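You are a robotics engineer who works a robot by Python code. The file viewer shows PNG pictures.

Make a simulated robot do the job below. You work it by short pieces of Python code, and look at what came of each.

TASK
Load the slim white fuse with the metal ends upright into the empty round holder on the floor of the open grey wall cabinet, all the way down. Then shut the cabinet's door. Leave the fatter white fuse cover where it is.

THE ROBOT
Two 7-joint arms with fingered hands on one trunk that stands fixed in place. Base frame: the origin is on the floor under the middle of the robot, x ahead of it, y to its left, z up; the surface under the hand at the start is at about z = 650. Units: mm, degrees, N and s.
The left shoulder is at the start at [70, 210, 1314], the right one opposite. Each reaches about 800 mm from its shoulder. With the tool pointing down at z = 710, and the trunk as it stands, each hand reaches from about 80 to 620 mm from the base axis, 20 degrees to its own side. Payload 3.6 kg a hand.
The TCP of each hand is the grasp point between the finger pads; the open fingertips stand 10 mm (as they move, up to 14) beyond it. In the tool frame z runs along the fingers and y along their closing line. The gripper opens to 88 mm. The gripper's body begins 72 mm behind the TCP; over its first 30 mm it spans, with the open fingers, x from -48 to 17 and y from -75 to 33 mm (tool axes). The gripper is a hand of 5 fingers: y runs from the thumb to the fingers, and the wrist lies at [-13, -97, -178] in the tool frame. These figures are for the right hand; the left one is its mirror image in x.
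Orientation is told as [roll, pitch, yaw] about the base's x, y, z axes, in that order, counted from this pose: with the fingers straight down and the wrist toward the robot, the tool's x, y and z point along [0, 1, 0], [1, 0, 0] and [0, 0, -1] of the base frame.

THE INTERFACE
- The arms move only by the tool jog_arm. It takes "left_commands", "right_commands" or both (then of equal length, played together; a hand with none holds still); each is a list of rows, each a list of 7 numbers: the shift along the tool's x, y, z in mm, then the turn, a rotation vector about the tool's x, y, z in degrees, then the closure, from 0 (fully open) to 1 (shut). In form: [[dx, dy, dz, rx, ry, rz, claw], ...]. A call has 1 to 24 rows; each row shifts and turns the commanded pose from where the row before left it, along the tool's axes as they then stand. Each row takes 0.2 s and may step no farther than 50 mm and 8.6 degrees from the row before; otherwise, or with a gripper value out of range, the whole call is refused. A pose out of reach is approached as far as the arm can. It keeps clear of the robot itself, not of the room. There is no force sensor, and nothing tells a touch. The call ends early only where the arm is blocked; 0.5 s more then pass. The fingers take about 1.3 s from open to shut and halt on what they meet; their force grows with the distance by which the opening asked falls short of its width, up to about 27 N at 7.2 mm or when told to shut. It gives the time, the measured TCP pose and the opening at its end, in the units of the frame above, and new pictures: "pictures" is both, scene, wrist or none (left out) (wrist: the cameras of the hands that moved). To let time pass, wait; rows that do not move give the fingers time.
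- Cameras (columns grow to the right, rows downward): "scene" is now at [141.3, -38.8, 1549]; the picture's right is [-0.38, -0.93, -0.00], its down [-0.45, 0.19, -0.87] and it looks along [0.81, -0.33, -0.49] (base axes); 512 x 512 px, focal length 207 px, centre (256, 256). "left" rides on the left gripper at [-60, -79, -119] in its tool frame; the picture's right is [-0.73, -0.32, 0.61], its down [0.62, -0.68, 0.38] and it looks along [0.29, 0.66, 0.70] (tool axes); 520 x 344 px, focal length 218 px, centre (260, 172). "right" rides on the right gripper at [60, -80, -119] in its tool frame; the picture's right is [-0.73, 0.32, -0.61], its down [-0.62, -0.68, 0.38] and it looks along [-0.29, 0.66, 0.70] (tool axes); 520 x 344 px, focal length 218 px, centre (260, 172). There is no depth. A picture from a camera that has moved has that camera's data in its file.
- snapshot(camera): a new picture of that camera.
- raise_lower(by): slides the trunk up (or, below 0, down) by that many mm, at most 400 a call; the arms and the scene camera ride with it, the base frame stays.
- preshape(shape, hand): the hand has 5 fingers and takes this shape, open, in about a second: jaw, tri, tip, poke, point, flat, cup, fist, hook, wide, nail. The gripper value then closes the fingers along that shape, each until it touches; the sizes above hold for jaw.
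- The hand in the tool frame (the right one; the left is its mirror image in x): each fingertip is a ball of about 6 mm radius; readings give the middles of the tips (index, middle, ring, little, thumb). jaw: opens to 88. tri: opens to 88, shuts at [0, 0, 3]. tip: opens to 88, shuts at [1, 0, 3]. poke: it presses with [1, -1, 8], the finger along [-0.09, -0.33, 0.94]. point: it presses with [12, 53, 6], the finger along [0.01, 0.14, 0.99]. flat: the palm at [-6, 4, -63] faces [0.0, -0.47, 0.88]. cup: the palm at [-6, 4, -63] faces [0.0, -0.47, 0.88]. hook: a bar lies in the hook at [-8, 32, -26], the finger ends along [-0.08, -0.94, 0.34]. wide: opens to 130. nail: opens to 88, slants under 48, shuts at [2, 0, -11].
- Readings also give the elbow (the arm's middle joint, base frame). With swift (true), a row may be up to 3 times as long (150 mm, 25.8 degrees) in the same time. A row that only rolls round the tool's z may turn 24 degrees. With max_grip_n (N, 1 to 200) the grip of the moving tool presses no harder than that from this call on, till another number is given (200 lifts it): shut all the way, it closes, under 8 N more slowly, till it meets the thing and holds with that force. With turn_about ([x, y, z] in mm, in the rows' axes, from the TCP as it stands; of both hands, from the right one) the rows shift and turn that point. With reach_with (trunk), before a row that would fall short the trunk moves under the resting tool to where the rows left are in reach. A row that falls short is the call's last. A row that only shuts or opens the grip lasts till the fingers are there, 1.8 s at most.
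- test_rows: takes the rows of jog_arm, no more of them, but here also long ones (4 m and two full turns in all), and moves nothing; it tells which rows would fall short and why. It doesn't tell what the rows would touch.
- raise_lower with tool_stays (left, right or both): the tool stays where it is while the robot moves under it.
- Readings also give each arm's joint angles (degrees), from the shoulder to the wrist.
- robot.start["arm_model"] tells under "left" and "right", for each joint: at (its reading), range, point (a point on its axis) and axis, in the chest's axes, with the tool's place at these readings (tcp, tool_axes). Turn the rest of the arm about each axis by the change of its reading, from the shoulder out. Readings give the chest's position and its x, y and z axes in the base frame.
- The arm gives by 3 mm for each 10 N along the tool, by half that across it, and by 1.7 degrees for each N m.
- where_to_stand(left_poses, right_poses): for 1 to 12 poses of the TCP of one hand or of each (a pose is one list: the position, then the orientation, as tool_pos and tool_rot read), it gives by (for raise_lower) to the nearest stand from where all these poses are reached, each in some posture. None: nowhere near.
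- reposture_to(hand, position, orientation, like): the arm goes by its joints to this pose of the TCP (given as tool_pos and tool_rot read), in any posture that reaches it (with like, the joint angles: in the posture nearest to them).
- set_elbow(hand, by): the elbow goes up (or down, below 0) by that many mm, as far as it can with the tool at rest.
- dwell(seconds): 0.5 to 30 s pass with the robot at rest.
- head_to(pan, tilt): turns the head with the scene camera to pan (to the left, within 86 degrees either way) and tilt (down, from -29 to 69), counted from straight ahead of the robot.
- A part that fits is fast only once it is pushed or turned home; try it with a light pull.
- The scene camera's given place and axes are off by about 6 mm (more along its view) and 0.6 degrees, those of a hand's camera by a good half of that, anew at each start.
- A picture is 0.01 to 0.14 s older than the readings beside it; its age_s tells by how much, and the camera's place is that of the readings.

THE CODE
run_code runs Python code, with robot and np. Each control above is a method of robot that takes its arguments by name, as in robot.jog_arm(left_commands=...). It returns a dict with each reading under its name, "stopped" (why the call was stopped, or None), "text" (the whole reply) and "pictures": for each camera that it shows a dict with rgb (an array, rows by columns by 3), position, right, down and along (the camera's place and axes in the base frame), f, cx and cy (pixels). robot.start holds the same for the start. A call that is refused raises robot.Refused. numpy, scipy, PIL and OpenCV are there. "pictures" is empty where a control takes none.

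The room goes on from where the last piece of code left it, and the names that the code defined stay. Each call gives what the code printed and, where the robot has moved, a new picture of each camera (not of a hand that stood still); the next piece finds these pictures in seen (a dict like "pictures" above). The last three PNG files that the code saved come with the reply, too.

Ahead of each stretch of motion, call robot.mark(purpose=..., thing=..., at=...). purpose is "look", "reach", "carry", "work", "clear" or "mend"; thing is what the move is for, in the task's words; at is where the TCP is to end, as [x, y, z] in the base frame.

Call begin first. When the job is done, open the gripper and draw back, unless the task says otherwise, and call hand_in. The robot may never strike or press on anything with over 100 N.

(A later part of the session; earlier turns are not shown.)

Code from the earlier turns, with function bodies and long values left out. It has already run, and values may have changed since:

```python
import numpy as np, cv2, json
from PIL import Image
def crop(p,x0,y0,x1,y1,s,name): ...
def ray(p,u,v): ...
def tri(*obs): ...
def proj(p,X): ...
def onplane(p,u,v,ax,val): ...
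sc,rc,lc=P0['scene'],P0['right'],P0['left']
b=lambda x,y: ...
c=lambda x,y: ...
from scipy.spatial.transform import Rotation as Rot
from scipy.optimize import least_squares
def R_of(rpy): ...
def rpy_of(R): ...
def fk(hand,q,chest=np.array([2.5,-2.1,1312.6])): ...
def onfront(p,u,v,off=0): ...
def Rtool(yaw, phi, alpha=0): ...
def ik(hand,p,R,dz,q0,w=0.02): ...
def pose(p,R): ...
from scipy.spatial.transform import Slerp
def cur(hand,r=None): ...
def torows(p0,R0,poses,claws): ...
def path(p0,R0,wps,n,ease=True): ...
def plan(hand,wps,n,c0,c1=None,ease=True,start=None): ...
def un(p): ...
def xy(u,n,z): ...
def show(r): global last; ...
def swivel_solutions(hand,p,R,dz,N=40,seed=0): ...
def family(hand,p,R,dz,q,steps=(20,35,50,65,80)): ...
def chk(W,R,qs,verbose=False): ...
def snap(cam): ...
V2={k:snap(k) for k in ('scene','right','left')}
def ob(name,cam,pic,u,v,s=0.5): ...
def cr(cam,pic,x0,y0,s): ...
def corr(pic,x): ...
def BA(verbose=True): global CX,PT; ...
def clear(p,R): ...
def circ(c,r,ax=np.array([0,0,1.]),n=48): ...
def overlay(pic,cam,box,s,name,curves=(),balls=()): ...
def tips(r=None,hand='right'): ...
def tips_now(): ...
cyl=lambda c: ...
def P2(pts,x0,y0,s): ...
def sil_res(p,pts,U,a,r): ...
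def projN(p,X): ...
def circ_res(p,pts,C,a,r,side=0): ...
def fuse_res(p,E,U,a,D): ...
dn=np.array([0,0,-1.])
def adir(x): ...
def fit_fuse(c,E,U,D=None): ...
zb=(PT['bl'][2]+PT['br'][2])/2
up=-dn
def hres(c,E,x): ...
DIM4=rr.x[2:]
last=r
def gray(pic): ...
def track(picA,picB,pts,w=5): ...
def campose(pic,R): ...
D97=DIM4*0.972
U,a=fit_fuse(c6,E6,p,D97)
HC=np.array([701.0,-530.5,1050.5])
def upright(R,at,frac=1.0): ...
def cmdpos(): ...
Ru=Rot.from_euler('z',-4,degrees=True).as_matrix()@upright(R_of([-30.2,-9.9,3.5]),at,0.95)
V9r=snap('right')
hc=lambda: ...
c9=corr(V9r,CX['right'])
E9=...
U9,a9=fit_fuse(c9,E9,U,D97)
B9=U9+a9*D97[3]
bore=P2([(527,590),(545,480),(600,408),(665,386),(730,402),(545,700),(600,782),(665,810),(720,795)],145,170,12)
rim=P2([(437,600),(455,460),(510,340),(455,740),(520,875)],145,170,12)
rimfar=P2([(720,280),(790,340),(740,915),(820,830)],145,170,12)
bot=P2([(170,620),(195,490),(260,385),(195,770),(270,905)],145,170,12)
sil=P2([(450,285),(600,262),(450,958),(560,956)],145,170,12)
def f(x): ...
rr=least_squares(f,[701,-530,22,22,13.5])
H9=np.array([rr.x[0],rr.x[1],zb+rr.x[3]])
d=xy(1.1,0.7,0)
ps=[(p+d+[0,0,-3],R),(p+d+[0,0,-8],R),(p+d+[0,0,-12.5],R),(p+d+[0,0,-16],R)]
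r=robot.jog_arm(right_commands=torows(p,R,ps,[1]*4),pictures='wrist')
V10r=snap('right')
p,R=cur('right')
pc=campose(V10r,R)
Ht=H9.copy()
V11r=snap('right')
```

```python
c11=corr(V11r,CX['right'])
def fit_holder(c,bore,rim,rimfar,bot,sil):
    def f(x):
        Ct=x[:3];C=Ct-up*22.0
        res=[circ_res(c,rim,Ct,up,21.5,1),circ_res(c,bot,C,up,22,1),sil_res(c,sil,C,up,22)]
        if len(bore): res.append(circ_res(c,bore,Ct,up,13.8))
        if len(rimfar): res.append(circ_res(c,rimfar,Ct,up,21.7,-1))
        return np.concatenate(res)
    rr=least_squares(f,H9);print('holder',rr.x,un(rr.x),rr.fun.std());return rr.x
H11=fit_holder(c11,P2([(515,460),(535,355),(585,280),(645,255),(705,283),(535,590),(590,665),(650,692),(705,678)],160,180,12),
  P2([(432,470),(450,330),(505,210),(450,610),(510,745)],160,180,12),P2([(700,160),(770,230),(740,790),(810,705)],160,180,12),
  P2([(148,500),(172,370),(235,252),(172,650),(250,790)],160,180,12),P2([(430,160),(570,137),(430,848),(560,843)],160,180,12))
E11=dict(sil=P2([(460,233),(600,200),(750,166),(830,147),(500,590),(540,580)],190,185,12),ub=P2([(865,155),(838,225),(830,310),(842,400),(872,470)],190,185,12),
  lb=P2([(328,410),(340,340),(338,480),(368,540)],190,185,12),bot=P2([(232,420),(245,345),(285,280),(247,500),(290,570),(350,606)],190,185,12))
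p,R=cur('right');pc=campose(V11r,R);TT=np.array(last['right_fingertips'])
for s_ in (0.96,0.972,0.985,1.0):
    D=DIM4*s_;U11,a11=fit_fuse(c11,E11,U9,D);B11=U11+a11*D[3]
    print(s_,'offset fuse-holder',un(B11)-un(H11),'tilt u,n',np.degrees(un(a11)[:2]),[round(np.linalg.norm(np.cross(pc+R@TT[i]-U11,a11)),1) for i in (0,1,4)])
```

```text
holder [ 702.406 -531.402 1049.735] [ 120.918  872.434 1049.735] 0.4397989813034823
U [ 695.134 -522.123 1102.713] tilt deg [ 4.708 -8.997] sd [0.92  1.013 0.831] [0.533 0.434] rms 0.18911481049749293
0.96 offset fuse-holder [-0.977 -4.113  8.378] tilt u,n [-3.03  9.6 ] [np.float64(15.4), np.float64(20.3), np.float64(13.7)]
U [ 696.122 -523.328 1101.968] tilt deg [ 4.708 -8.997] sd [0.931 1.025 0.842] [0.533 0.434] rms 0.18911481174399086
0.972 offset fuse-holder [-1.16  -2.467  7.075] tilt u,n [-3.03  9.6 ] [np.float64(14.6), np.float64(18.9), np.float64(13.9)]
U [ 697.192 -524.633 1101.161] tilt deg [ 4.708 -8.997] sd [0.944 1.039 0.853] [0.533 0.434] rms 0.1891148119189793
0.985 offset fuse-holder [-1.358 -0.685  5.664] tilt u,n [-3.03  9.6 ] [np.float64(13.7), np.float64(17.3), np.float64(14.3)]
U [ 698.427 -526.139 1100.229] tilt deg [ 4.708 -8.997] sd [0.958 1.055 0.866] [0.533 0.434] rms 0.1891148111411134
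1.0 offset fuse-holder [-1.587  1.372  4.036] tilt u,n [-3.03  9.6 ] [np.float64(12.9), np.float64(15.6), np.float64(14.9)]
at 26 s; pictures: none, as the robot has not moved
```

```python
SF=1.04;DF=DIM4*SF
U11,a11=fit_fuse(c11,E11,U9,DF);B11=U11+a11*DF[3];print('offset',un(B11)-un(H11))
p,R=cur('right');cp=cmdpos();print('cmd',cp,'reading',p,'cam',pc)
Rc=Ru.copy()
Bt=R.T@(B11-pc);at=R.T@a11;print(Bt,at)
Rn=upright(Rc,at,0.4)
Bnow=Rc@Bt   # bottom relative to the commanded TCP
dB=xy(2.2,-8.3,7.5)
Pn=cp+Bnow+dB-Rn@Bt
sl=Slerp([0,1],Rot.from_matrix([Rc,Rn]))
ps=[(cp+[0,0,4.5],Rc),(cp+(Pn-cp)*[.3,.3,0]+[0,0,7.3],sl(.3).as_matrix()),(cp+(Pn-cp)*[.7,.7,1],sl(.7).as_matrix()),(Pn,Rn),(Pn,Rn)]
rows=torows(cp,Rc,ps,[1]*5);print(np.array(rows))
t=robot.test_rows(right_commands=rows);print(t['text'])
robot.mark(purpose='mend',thing='slim white fuse',at=[float(x) for x in Pn])
r=robot.jog_arm(right_commands=rows,pictures='wrist');show(r)
V12r=snap('right');crop(V12r,180,180,280,255,12,'a.png');crop(V12r,150,180,230,260,12,'b.png')
```

```text
U [ 701.721 -530.155 1097.745] tilt deg [ 4.708 -8.997] sd [0.997 1.097 0.901] [0.533 0.434] rms 0.1891148110061244
offset [-2.198  6.857 -0.307]
cmd [ 702.224 -532.273 1082.391] reading [ 701.1 -529.7 1084.9] cam [ 700.933 -530.759 1085.609]
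[ 7.861  0.604 36.322] [ 0.243 -0.033  0.969]
[[-1.735  0.521 -4.119  0.     0.     0.     1.   ]
 [ 0.278 -0.664 -3.26   0.567  1.045 -0.107  1.   ]
 [ 1.574 -1.25  -1.521  0.756  1.394 -0.142  1.   ]
 [ 1.39  -0.998 -0.615  0.567  1.045 -0.107  1.   ]
 [ 0.     0.     0.     0.     0.     0.     1.   ]]
every row is in reach
right fingertips at the last pose, as now bent (base frame): [[710.0, -521.0, 1086.0], [710.0, -535.0, 1091.0], [690.0, -528.0, 1148.0], [688.0, -536.0, 1155.0], [683.0, -528.0, 1087.0]]
stopped None
time 27.0
left_tool_pos [406.0, -61.5, 1299.5]
left_tool_rot [0.1, 0.2, 0.1]
left_width 87.7
left_shape jaw
left_fingertips [[-4.9, 49.5, 1.6], [8.9, 50.1, 2.4], [23.3, 50.3, 0.2], [35.9, 48.6, -16.1], [-0.1, -50.0, 1.2]]
left_joint angles [143.6, 10.9, -99.3, 102.5, 104.8, -80.9, 89.1]
left_elbow [253.8, 240.3, 1488.8]
right_tool_pos [699.2, -526.6, 1091.2]
right_tool_rot [-19.1, -4.8, -2.1]
right_width 14.7
right_shape tri
right_fingertips [[7.4, 10.9, 3.9], [-7.2, 10.6, 3.1], [-20.8, -3.3, -54.4], [-31.6, -4.7, -58.0], [1.3, -15.0, 2.0]]
right_joint angles [75.7, 13.0, 46.4, 41.7, -29.5, -63.4, -46.7]
right_elbow [363.6, -300.7, 1192.3]
right joints allow a turn about the tool's z of [70.0, -10.0]
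trunk travel left (down, up) [-780.0, 160.0]
chest position [4.1, -1.3, 1244.9]
chest axes [[1.0, 0.0, -0.0032], [0.0, 1.0, 0.0013], [0.0032, -0.0013, 1.0]]
head pan, tilt [-22.3, 29.0]
at 27 s; pictures: scene, right, a.png, b.png
```

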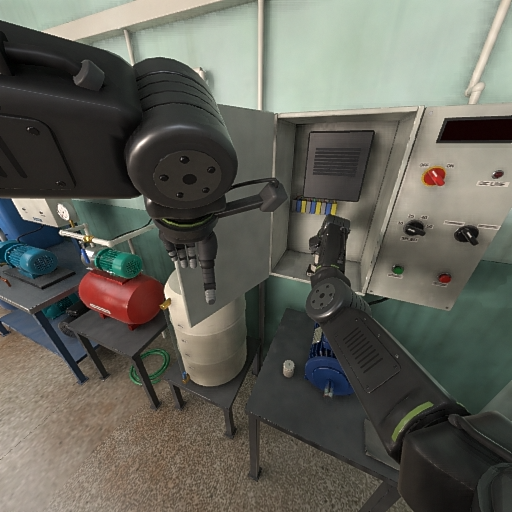

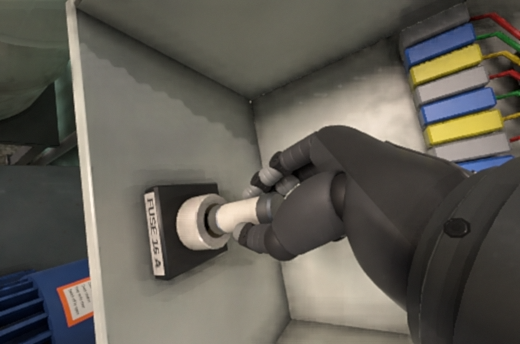

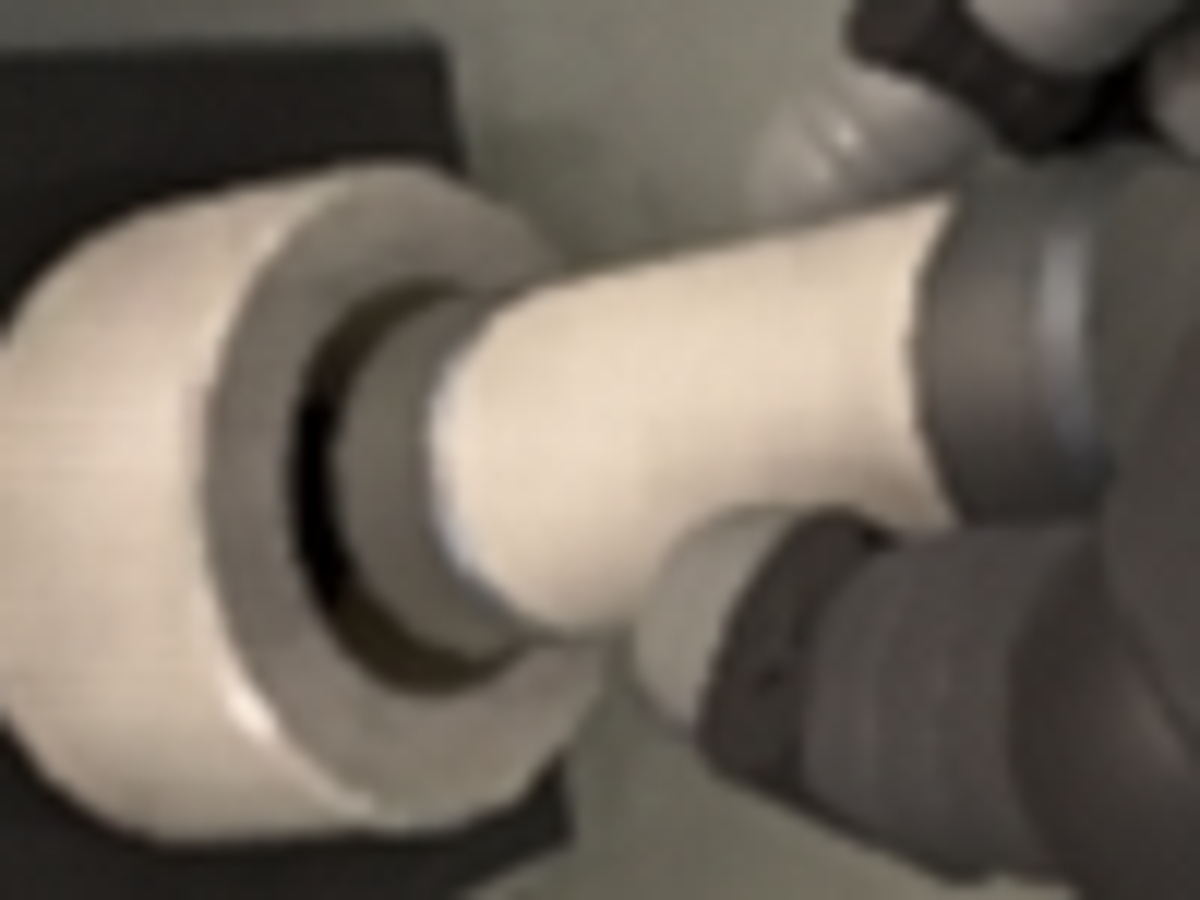

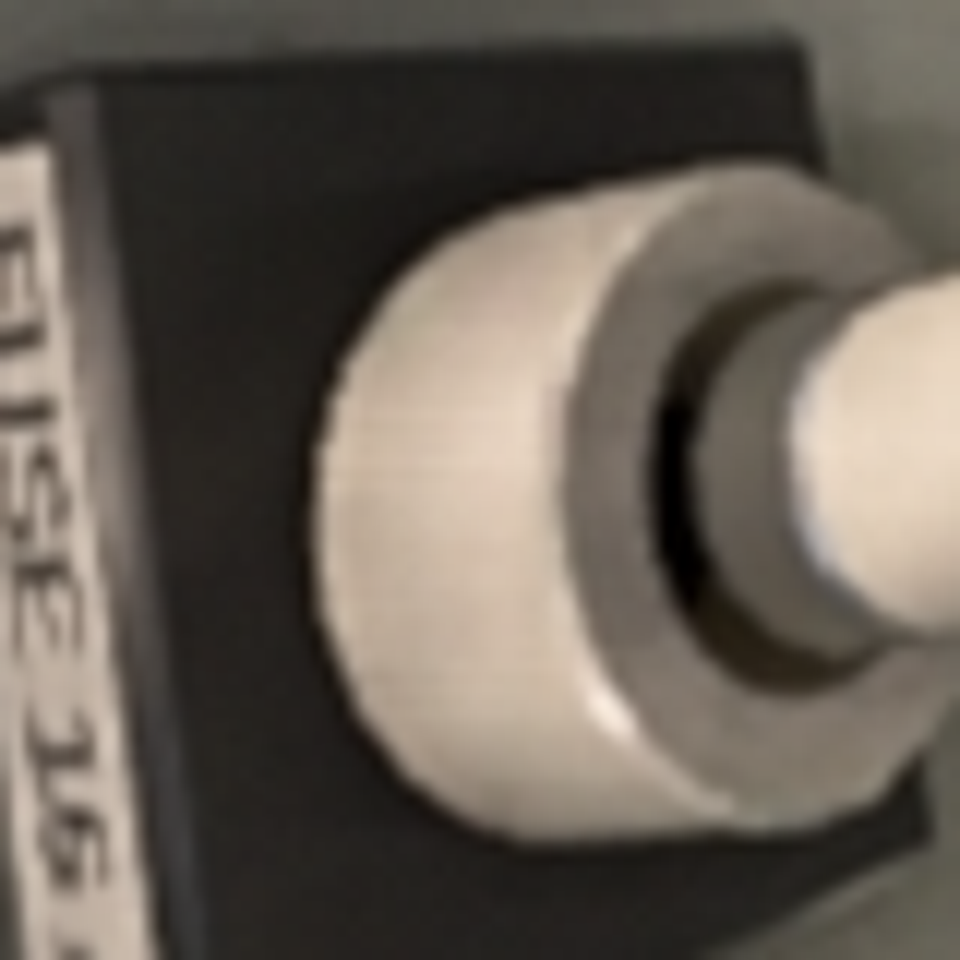

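```python
c12=corr(V12r,CX['right'])
H12=fit_holder(c12,P2([(645,480),(662,390),(715,312),(775,280),(665,590),(720,668),(790,695),(850,678)],150,180,12),
  P2([(562,480),(582,340),(640,228),(580,620),(645,745)],150,180,12),P2([(820,178),(890,228),(880,785),(940,720)],150,180,12),
  P2([(308,520),(330,390),(395,272),(335,665),(410,790)],150,180,12),P2([(580,188),(700,165),(600,843),(700,836)],150,180,12))
E12=dict(sil=P2([(580,275),(720,245),(850,217),(930,198),(600,627),(630,620)],180,180,12),ub=P2([(952,210),(922,280),(913,360),(925,450),(955,515)],180,180,12),
  lb=P2([(422,440),(437,375),(432,510),(462,570)],180,180,12),bot=P2([(333,465),(348,385),(390,325),(348,555),(395,622),(460,655)],180,180,12))
U12,a12=fit_fuse(c12,E12,U11,DF);B12=U12+a12*DF[3];print('offset',un(B12)-un(H12),'tilt u,n',np.degrees(un(a12)[:2]))
p,R=cur('right');pc=campose(V12r,R);print('Bt',R.T@(B12-pc),'before',Bt,'pc',pc,'cmd',cmdpos())
overlay(V12r,'right',(180,180,280,255),12,'a.png',[circ(H12,13.8),circ(B12,DF[1],a12),circ(U12,DF[1],a12)])
```

```text
holder [ 702.392 -530.437 1049.999] [ 121.59   871.741 1049.999] 0.4559727047101528
U [ 702.602 -528.539 1098.477] tilt deg [ 2.555 -4.666] sd [1.022 1.079 1.076] [0.554 0.428] rms 0.25278384378790075
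offset [ 0.213  3.169 -0.391] tilt u,n [-1.492  5.092]
Bt [ 7.765  2.487 40.499] before [ 7.861  0.604 36.322] pc [ 699.111 -526.401 1090.067] cmd [ 699.277 -527.07  1090.14 ]
at 27 s; pictures: scene, a.png
```

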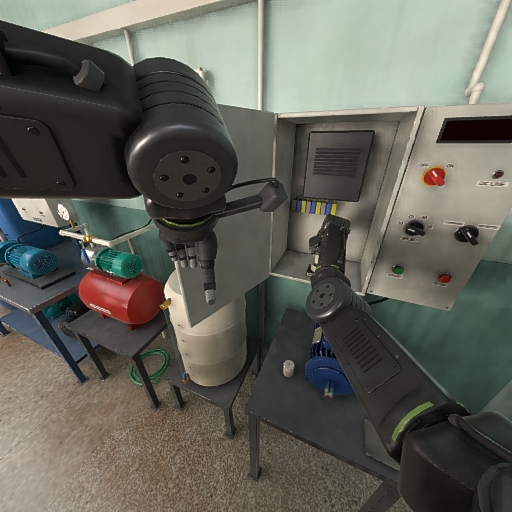

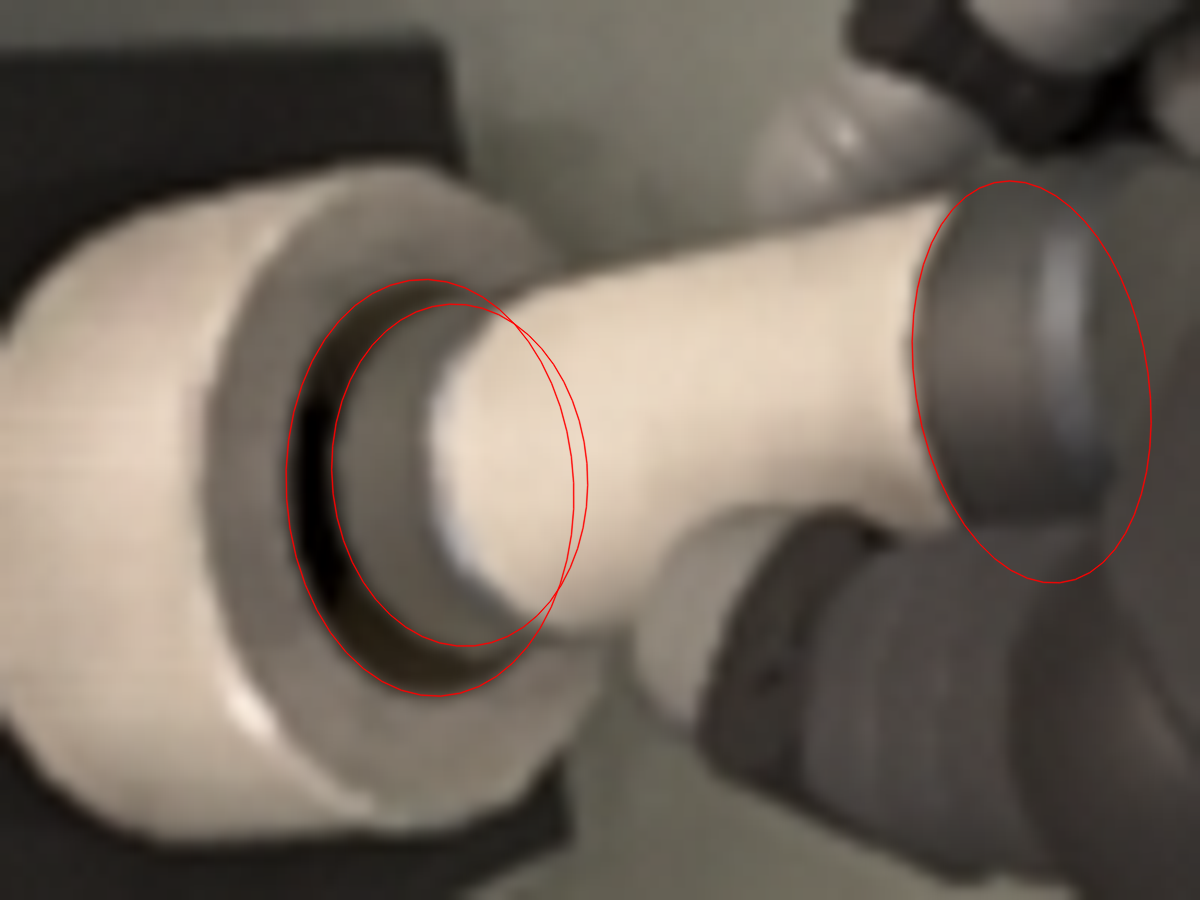

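```python
robot.mark(purpose='carry',thing='slim white fuse',at=[701.0,-529.0,1066.0])
p,R=cur('right')
d=xy(-0.4,-1.3,0)
ps=[(p+d+[0,0,-1.5],R),(p+d+[0,0,-5],R),(p+d+[0,0,-9],R)]
r=robot.jog_arm(right_commands=torows(p,R,ps,[1]*3),pictures='wrist');show(r)
V13r=snap('right');p,R=cur('right');print('by camera',campose(V13r,R))
crop(V13r,180,180,280,255,12,'a.png')
print('fuse shift in picture',track(V12r,V13r,[(257,203),(257,218),(256,210)]))
```

```text
stopped None
time 28.0
left_tool_pos [406.0, -61.5, 1299.4]
left_tool_rot [0.1, 0.2, 0.1]
left_width 87.7
left_shape jaw
left_fingertips [[-4.9, 49.5, 1.6], [8.9, 50.1, 2.4], [23.3, 50.3, 0.2], [35.9, 48.6, -16.1], [-0.1, -50.0, 1.2]]
left_joint angles [143.6, 10.9, -99.3, 102.5, 104.8, -80.9, 89.1]
left_elbow [253.8, 240.3, 1488.8]
right_tool_pos [699.6, -525.0, 1080.5]
right_tool_rot [-19.1, -4.8, -2.1]
right_width 14.8
right_shape tri
right_fingertips [[7.4, 10.9, 3.9], [-7.2, 10.6, 3.1], [-20.8, -3.3, -54.4], [-31.6, -4.7, -58.0], [1.3, -15.0, 2.0]]
right_joint angles [74.5, 12.7, 46.7, 42.2, -29.0, -62.7, -46.9]
right_elbow [361.5, -296.4, 1186.6]
right joints allow a turn about the tool's z of [70.0, -20.0]
trunk travel left (down, up) [-780.0, 160.0]
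chest position [4.2, -1.2, 1244.9]
chest axes [[1.0, 0.0, -0.0032], [0.0, 1.0, 0.0013], [0.0032, -0.0013, 1.0]]
head pan, tilt [-22.3, 29.0]
by camera [ 698.211 -526.001 1079.967]
fuse shift in picture [[ 0.035  0.146]
 [ 0.164  0.002]
 [ 0.19  -0.579]]
at 28 s; pictures: scene, right, a.png
```

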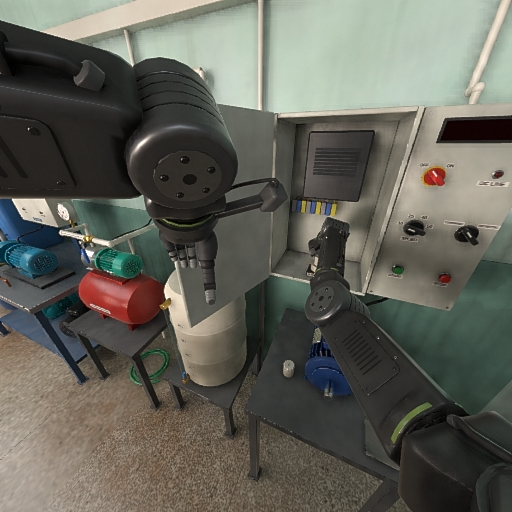

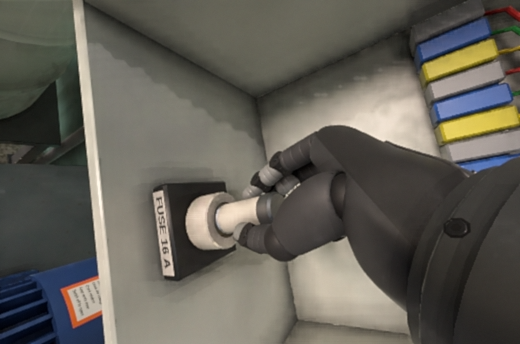

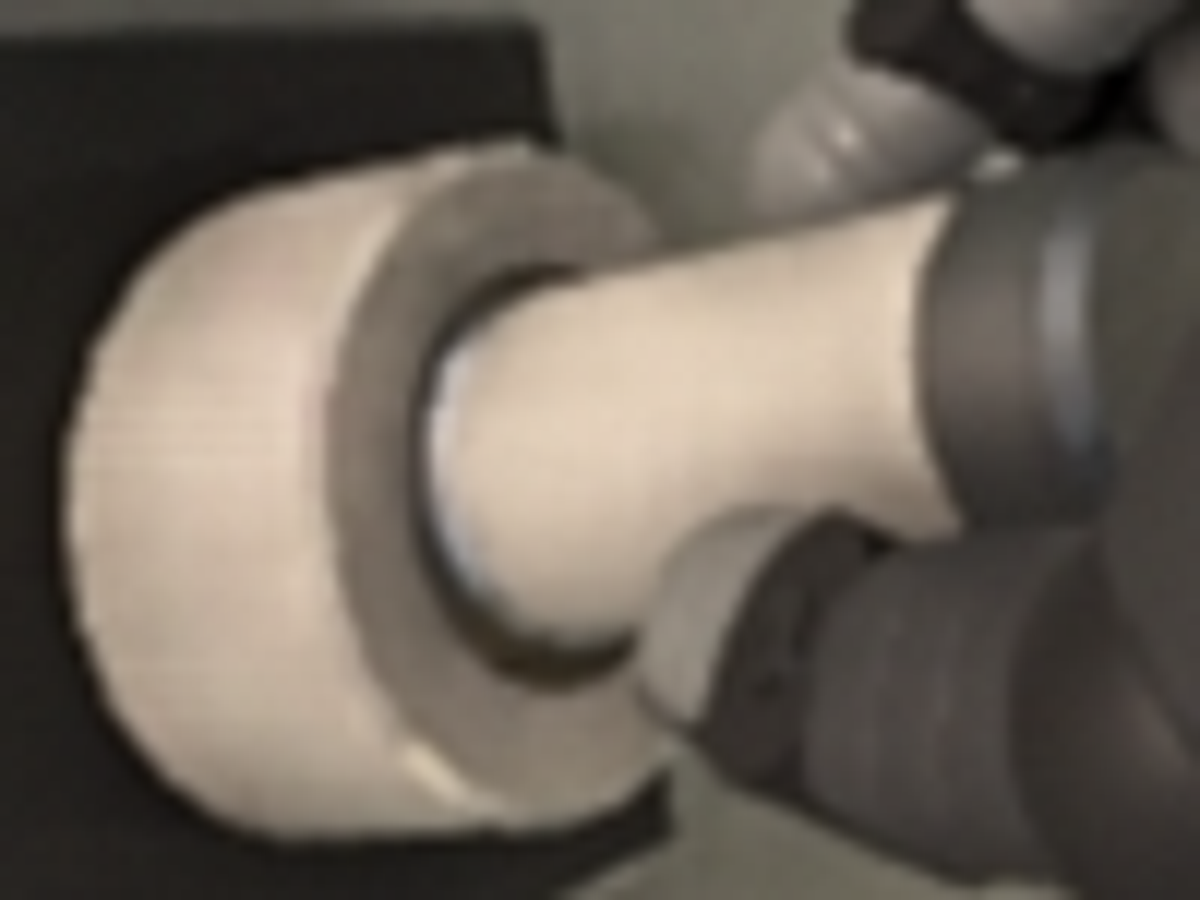

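```python
p,R=cur('right')
d=xy(-0.4,2.0,0)
ps=[(p+d*k/4+[0,0,-z],R) for k,z in ((1,4),(2,9),(3,13),(4,16))]
r=robot.jog_arm(right_commands=torows(p,R,ps,[1]*4),pictures='wrist');show(r)
V14r=snap('right');p,R=cur('right');print('by camera',campose(V14r,R),'cmd',cmdpos())
crop(V14r,190,180,290,255,12,'a.png')
print('fuse shift in picture',track(V13r,V14r,[(257,203),(257,218),(256,210)]))
```

```text
stopped None
time 29.3
left_tool_pos [405.6, -61.1, 1299.5]
left_tool_rot [0.1, 0.1, 0.1]
left_width 87.7
left_shape jaw
left_fingertips [[-4.9, 49.5, 1.6], [8.9, 50.1, 2.4], [23.3, 50.3, 0.2], [35.9, 48.6, -16.1], [-0.1, -50.0, 1.2]]
left_joint angles [143.6, 10.8, -99.3, 102.4, 104.8, -80.8, 89.1]
left_elbow [253.8, 240.3, 1488.8]
right_tool_pos [699.2, -528.4, 1065.9]
right_tool_rot [-19.2, -5.0, -2.2]
right_width 15.4
right_shape tri
right_fingertips [[6.9, 11.1, 2.9], [-7.2, 10.6, 3.1], [-20.8, -3.3, -54.4], [-31.6, -4.7, -58.0], [-0.6, -16.2, 2.1]]
right_joint angles [73.2, 13.1, 47.0, 41.1, -28.2, -60.8, -46.9]
right_elbow [357.9, -300.0, 1179.4]
right joints allow a turn about the tool's z of [60.0, -10.0]
trunk travel left (down, up) [-780.0, 160.0]
chest position [3.6, -0.8, 1245.0]
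chest axes [[1.0, 0.0, -0.0027], [0.0, 1.0, 0.0009], [0.0027, -0.0009, 1.0]]
head pan, tilt [-22.3, 29.0]
by camera [ 697.416 -527.919 1067.038] cmd [ 699.673 -528.085 1065.282]
fuse shift in picture [[ 2.727 -0.768]
 [ 3.058  1.434]
 [ 2.703  2.076]]
at 29 s; pictures: scene, right, a.png
```

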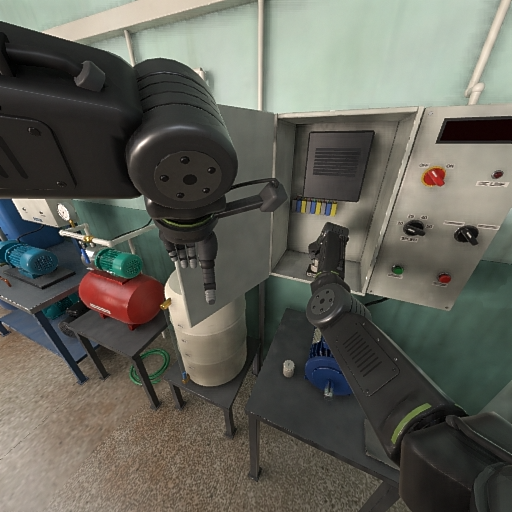

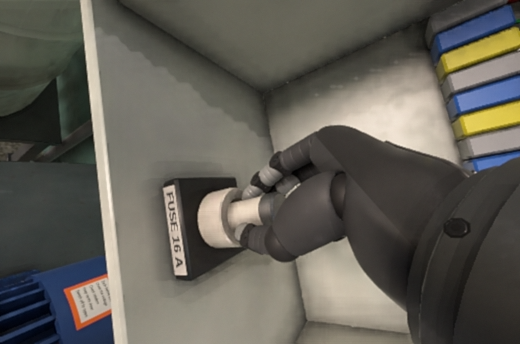

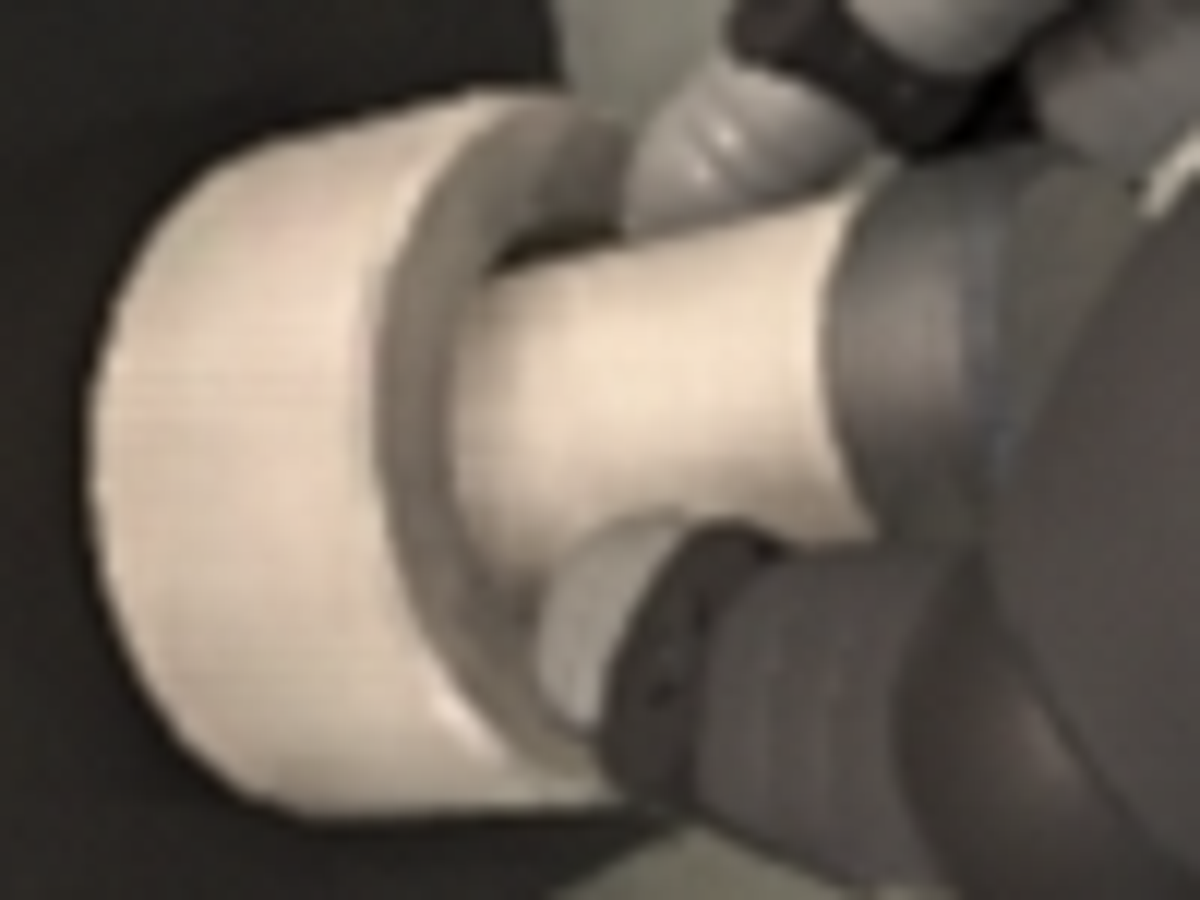

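```python
c14=corr(V14r,CX['right'])
H14=fit_holder(c14,P2([(445,400),(460,310),(505,255),(560,222),(460,530)],190,180,12),
  P2([(373,400),(390,270),(440,160),(395,560),(450,680)],190,180,12),[],
  P2([(82,450),(105,320),(165,200),(110,610),(190,750)],190,180,12),P2([(330,122),(460,93),(380,822),(520,813)],190,180,12))
E14=dict(sil=P2([(530,264),(600,250),(700,228),(830,195)],190,180,12),ub=P2([(855,205),(828,280),(820,360),(835,450),(870,520)],190,180,12))
def f(x):
    U=x[:3];a=adir(x[3:]);M=U+a*(U[2]-H14[2]+11)/-a[2]
    return np.r_[fuse_res(c14,E14,U,a,DF),(M-H14)[:2]/1.2,np.degrees(x[3:])/4]
rr=least_squares(f,np.r_[H14+[0,0,27],0,0]);U14=rr.x[:3];a14=adir(rr.x[3:]);print(un(U14)-un(H14),np.degrees(un(a14)[:2]),'depth',H14[2]-(U14+a14*DF[3])[2],rr.fun.std())
overlay(V14r,'right',(190,180,290,255),12,'a.png',[circ(H14,13.8),circ(H14,21.6),circ(U14,DF[1],a14)])
```

```text
holder [ 700.532 -529.8   1052.587] [ 120.726  869.976 1052.587] 0.6427337006801248
[ 0.186 -0.036 23.926] [-1.106  0.085] depth 25.144651037407357 0.19155101625450838
at 29 s; pictures: a.png
```

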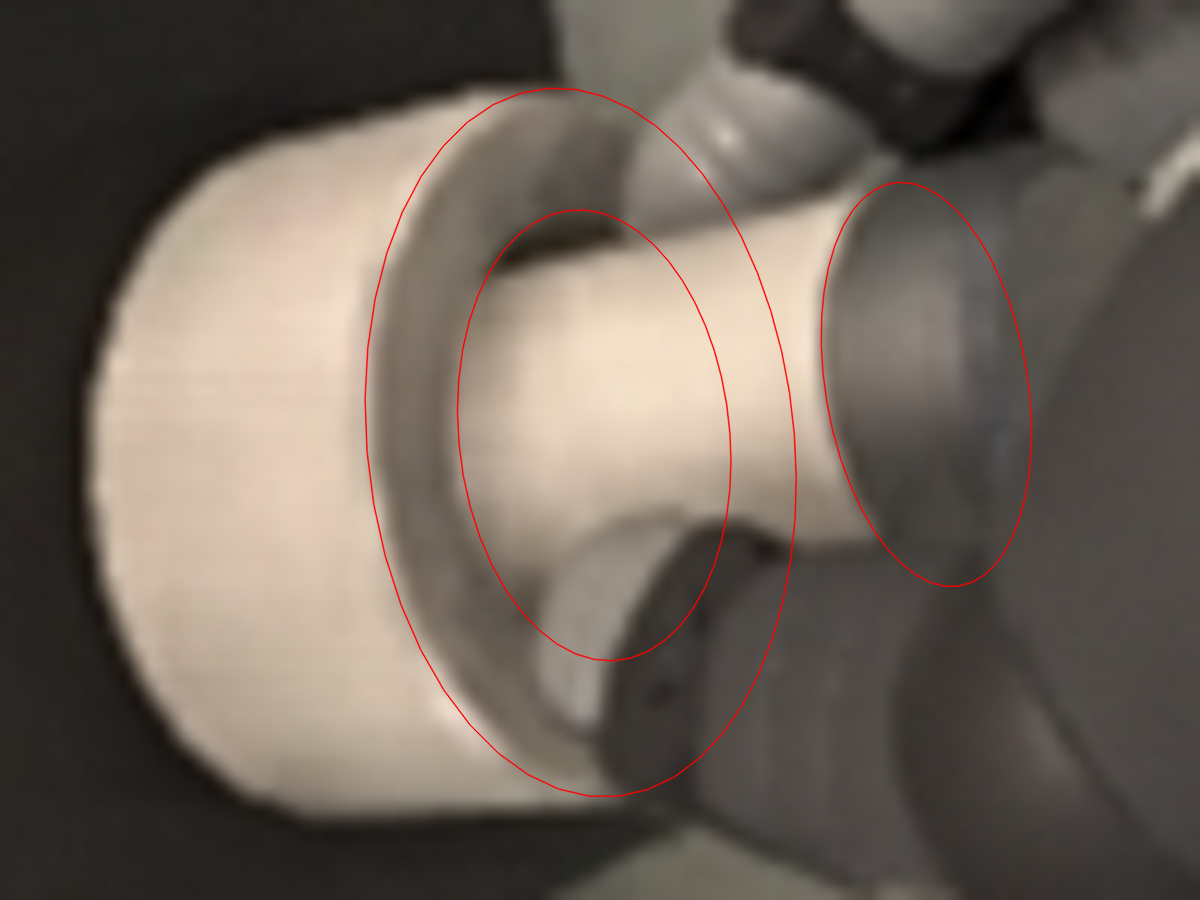

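```python
cp=cmdpos();Rc=Rn.copy()
OUT=xy(165,735,1112);ROUT=Rtool(8,45,5)
rows=[[0,0,0,0,0,0,0.5]]+plan('right',[(cp+xy(2,-6,28),Rc),(cp+xy(12,-35,52),Rtool(0,25,5)),(OUT,ROUT)],9,0.5,start=(cp,Rc))
p,R=cp,Rc
for row in rows:
    p=p+R@row[:3];R=R@Rot.from_rotvec(row[3:6],degrees=True).as_matrix()
    ds=[]
    for tp in ([7,28,3],[-7,28,3],[0,-28,2]):
        w=p+R@np.array(tp,float);ds.append(round(np.hypot(max(np.hypot(*(w-HC)[:2])-11.5,0),max(w[2]-1089,0))-6))
    print(un(p).round(),ds)
t=robot.test_rows(right_commands=rows);print(t['text'])
if 'fall short' not in t['text']:
    robot.mark(purpose='clear',thing='slim white fuse',at=[float(x) for x in OUT])
    r=robot.jog_arm(right_commands=rows,pictures='both');show(r)
    V15={k:snap(k) for k in ('scene','right','left')}
    q=proj(corr(V15['right'],CX['right']),HC).astype(int);print(q)
    crop(V15['right'],q[0]-55,q[1]-45,q[0]+65,q[1]+45,9,'a.png')
    q=proj(corr(V15['scene'],CX['scene']),HC).astype(int)
    crop(V15['scene'],q[0]-35,q[1]-35,q[0]+35,q[1]+35,12,'b.png')
```

```text
max step 27.7 mm 4.8 deg
[ 121.  868. 1065.] [11, 10, 12]
[ 122.  867. 1072.] [10, 9, 12]
[ 123.  863. 1092.] [10, 7, 15]
[ 130.  844. 1112.] [24, 22, 34]
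[ 138.  820. 1122.] [46, 41, 59]
[ 146.  796. 1125.] [67, 60, 81]
[ 153.  774. 1123.] [86, 79, 101]
[ 160.  752. 1118.] [106, 99, 121]
[ 164.  739. 1113.] [119, 111, 133]
[ 165.  735. 1112.] [123, 115, 137]
every row is in reach
right fingertips at the last pose, as now bent (base frame): [[648.0, -398.0, 1105.0], [648.0, -409.0, 1116.0], [625.0, -381.0, 1164.0], [623.0, -385.0, 1174.0], [621.0, -406.0, 1109.0]]
stopped None
time 33.6
left_tool_pos [407.5, -62.0, 1298.8]
left_tool_rot [0.1, 0.2, 0.1]
left_width 87.7
left_shape jaw
left_fingertips [[-4.9, 49.5, 1.6], [8.9, 50.1, 2.4], [23.3, 50.3, 0.2], [35.9, 48.6, -16.1], [-0.1, -50.0, 1.2]]
left_joint angles [143.6, 10.8, -99.2, 102.2, 104.9, -81.0, 88.8]
left_elbow [255.2, 239.0, 1487.0]
right_tool_pos [637.1, -402.5, 1111.0]
right_tool_rot [-44.9, -5.0, 7.6]
right_width 43.7
right_shape tri
right_fingertips [[7.7, 28.3, 3.3], [-9.1, 28.5, 2.6], [-20.9, -5.0, -46.6], [-31.0, -7.3, -52.5], [0.6, -28.8, 1.7]]
right_joint angles [45.9, -2.8, 19.3, 94.1, -27.1, -76.4, -51.3]
right_elbow [310.1, -208.6, 1052.6]
right joints allow a turn about the tool's z of [110.0, -90.0]
trunk travel left (down, up) [-780.0, 160.0]
chest position [3.4, -1.1, 1244.2]
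chest axes [[1.0, 0.0, -0.0029], [0.0, 1.0, 0.0006], [0.0029, -0.0006, 1.0]]
head pan, tilt [-22.3, 29.0]
[229 236]
at 34 s; pictures: scene, right, a.png, b.png
```

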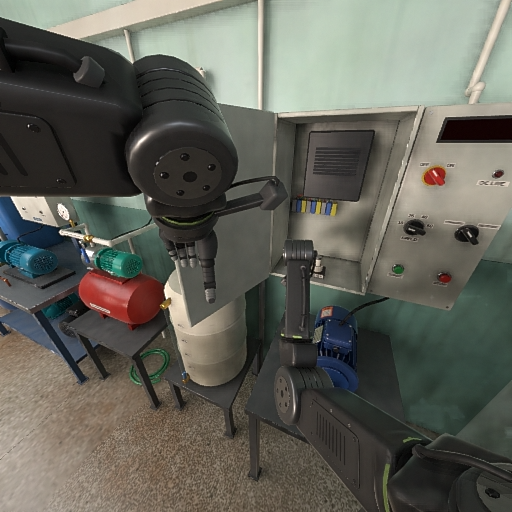

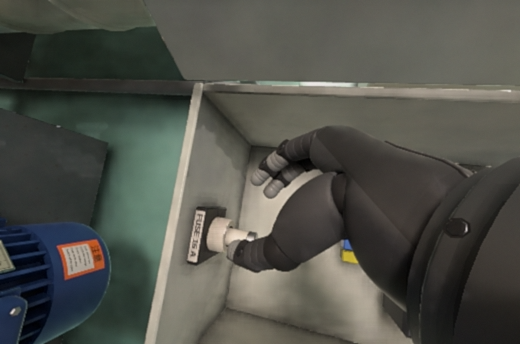

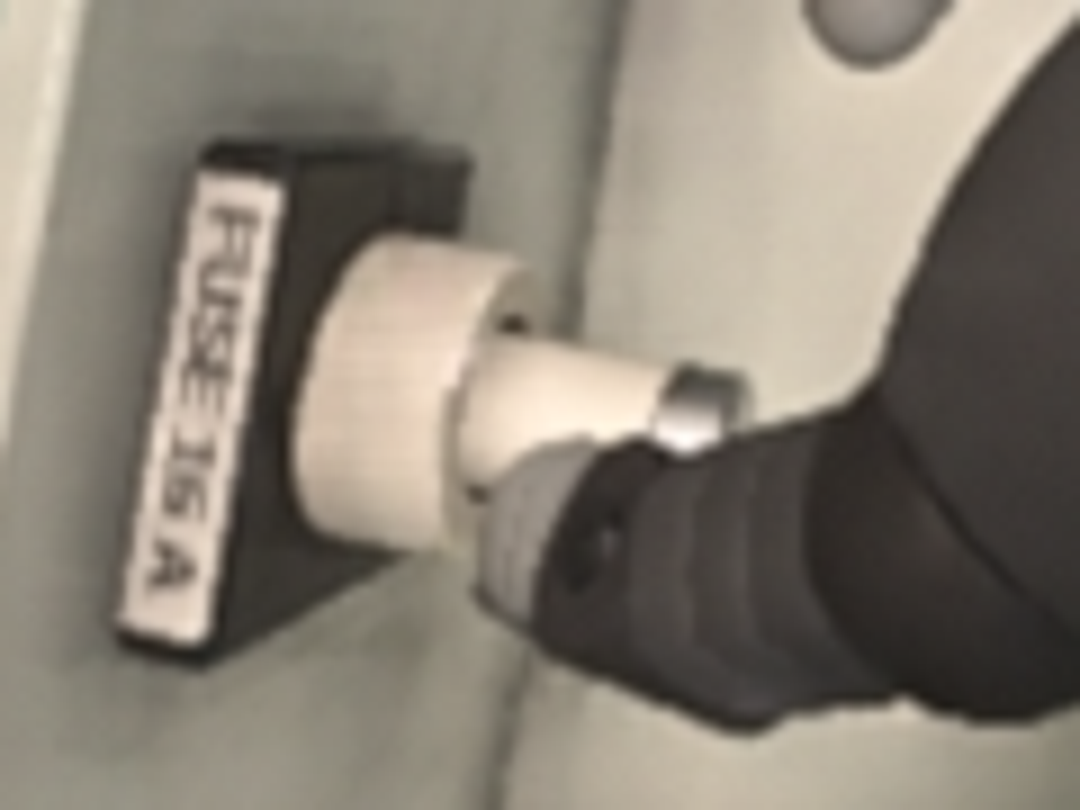

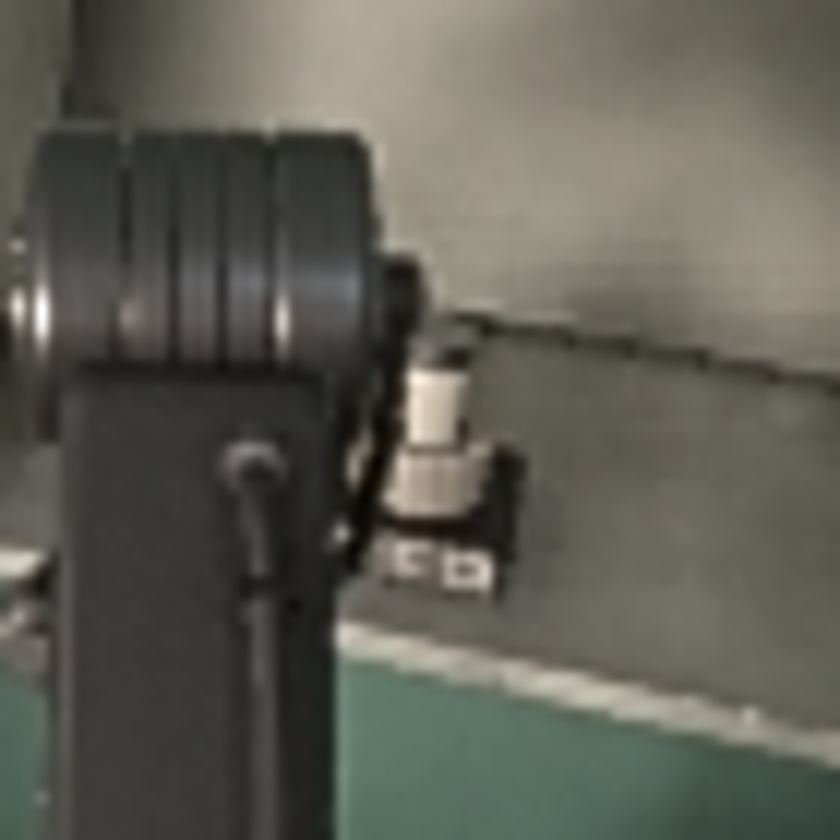

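```python
c15=corr(V15['right'],CX['right']);x0,y0=229-55,236-45
H15=fit_holder(c15,[],P2([(443,430),(465,340),(500,285),(443,510)],x0,y0,9),[],P2([(292,440),(310,340),(355,265),(305,510)],x0,y0,9),P2([(420,236),(500,255),(380,545),(430,552)],x0,y0,9))
E15=dict(sil=P2([(560,343),(610,357),(660,370)],x0,y0,9),ub=P2([(672,378),(655,410)],x0,y0,9))
def f(x):
    U=np.r_[H15[:2]+x[:2],H15[2]+x[2]];return np.r_[fuse_res(c15,E15,U,dn,DF),x[:2]/1.5]
rr=least_squares(f,[0,0,26]);print('cap edge over rim',rr.x,'-> depth',DIM4[3]-rr.x[2],'to',DF[3]-rr.x[2])
U15=H15+rr.x
overlay(V15['right'],'right',(x0,y0,x0+120,y0+90),9,'a.png',[circ(H15,21.8),circ(H15-[0,0,22],22),circ(U15,11.5),circ(U15+[0,0,10],11.5)])
crop(V15['right'],130,0,400,130,4,'b.png');crop(V15['left'],240,0,420,220,5,'c.png')
```

```text
holder [ 701.793 -530.379 1049.455] [ 121.209  871.277 1049.455] 0.31264209569909635
cap edge over rim [-0.898 -0.648 26.616] -> depth 20.575710705655734 to 22.46339414482141
at 34 s; pictures: a.png, b.png, c.png
```

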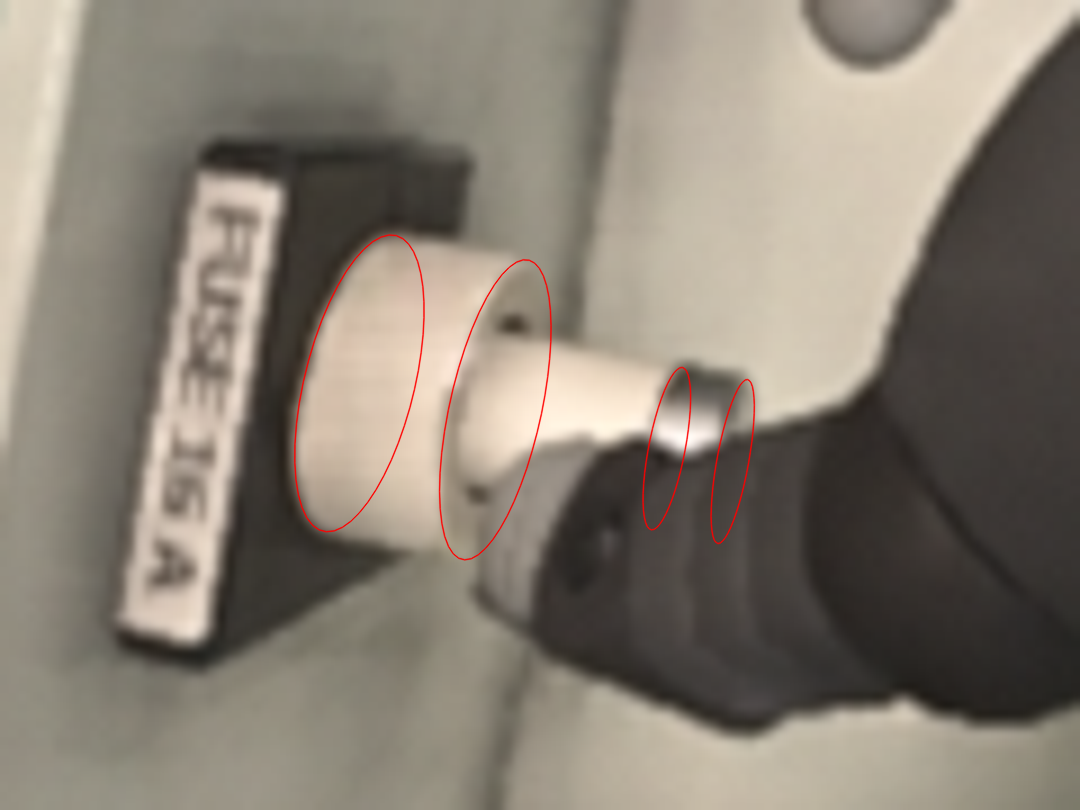

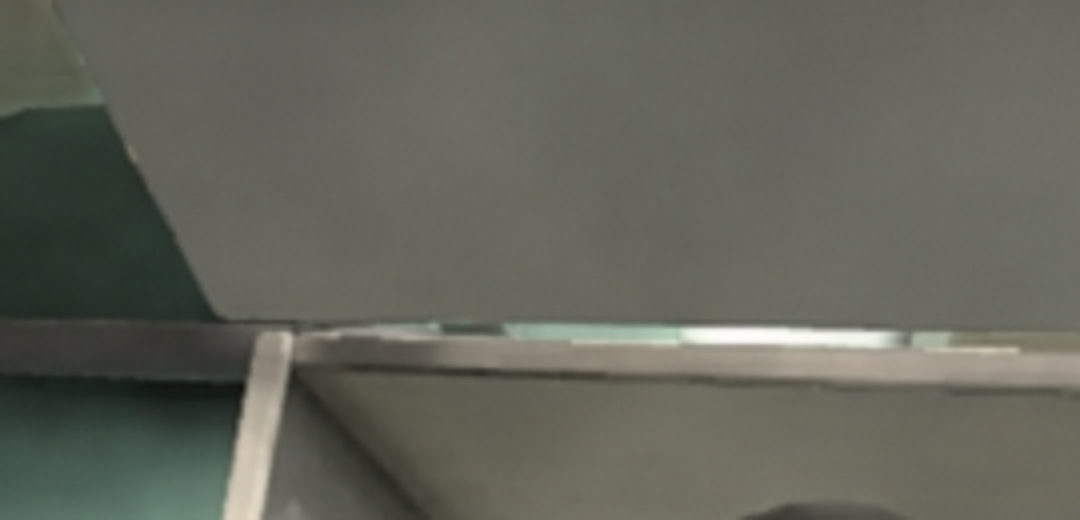

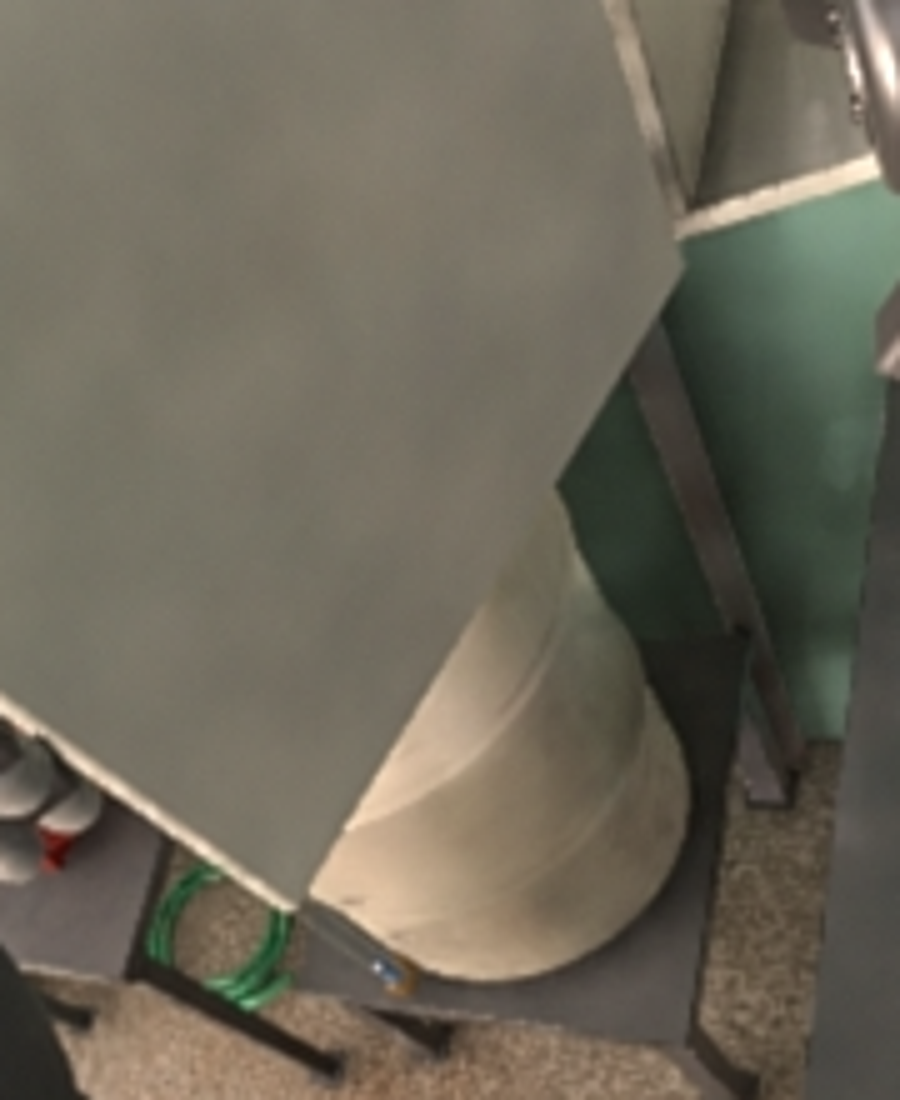

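```python
cc=lambda pic,cam:corr(pic,CX[cam])
dh=tri((c15,184.3,79.8),(cc(V15['left'],'left'),377,52.6),(cc(lc,'left'),382.5,75),(cc(rc,'right'),183,135.5))
df=tri((cc(V15['left'],'left'),299.5,180.6),(cc(lc,'left'),313.7,190),(cc(V2['left'],'left'),271,153),(cc(sc,'scene'),195,342.5),(cc(rc,'right'),36,79))
print(dh,un(dh[0]));print(df,un(df[0]));d=df[0]-dh[0];print(np.linalg.norm(d[:2]),np.degrees(np.arctan2(d[1],d[0])))
print('cab corner',PT['cbl'],un(PT['cbl']),un(PT['cbr']))
r=robot.preshape(shape='poke',hand='right');show(r)
V16=snap('right');Image.fromarray(V16['rgb']).resize((1040,688),Image.BICUBIC).save('a.png')
robot.mark(purpose='reach',thing="cabinet's door",at=[630.0,-50.0,1090.0])
```

```text
(array([ 754.547, -344.595, 1004.658]), array([0.667, 1.304, 0.901, 0.605])) [ 289.88   777.211 1004.658]
(array([ 607.278,  -33.356, 1009.608]), array([2.931, 1.537, 9.525, 5.081, 2.974])) [ 405.824  452.997 1009.608]
344.32236460630196 115.32212879485162
cab corner [ 777.57  -356.291 1001.993] [ 297.89   801.761 1001.993] [ -59.173  801.989 1003.338]
stopped None
time 35.2
left_tool_pos [407.5, -62.1, 1298.8]
left_tool_rot [0.1, 0.2, 0.1]
left_width 87.7
left_shape jaw
left_fingertips [[-4.9, 49.5, 1.6], [8.9, 50.1, 2.4], [23.3, 50.3, 0.2], [35.9, 48.6, -16.1], [-0.1, -50.0, 1.2]]
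left_joint angles [143.6, 10.8, -99.2, 102.2, 104.9, -81.0, 88.8]
left_elbow [255.2, 239.0, 1487.0]
right_tool_pos [636.3, -402.6, 1111.7]
right_tool_rot [-44.9, -5.0, 7.6]
right_width 0.0
right_shape poke
right_fingertips [[2.3, 1.2, 2.4], [-8.3, -3.3, -34.7], [-21.4, -5.7, -42.1], [-32.6, -7.3, -46.1], [10.2, 2.6, -33.2]]
right_joint angles [45.8, -2.8, 19.3, 94.3, -27.0, -76.4, -51.3]
right_elbow [309.3, -203.1, 1049.0]
trunk travel left (down, up) [-780.0, 160.0]
chest position [3.4, -1.1, 1244.2]
chest axes [[1.0, 0.0, -0.0028], [0.0, 1.0, 0.0006], [0.0028, -0.0006, 1.0]]
head pan, tilt [-22.3, 29.0]
at 35 s; pictures: scene, right, a.png
```

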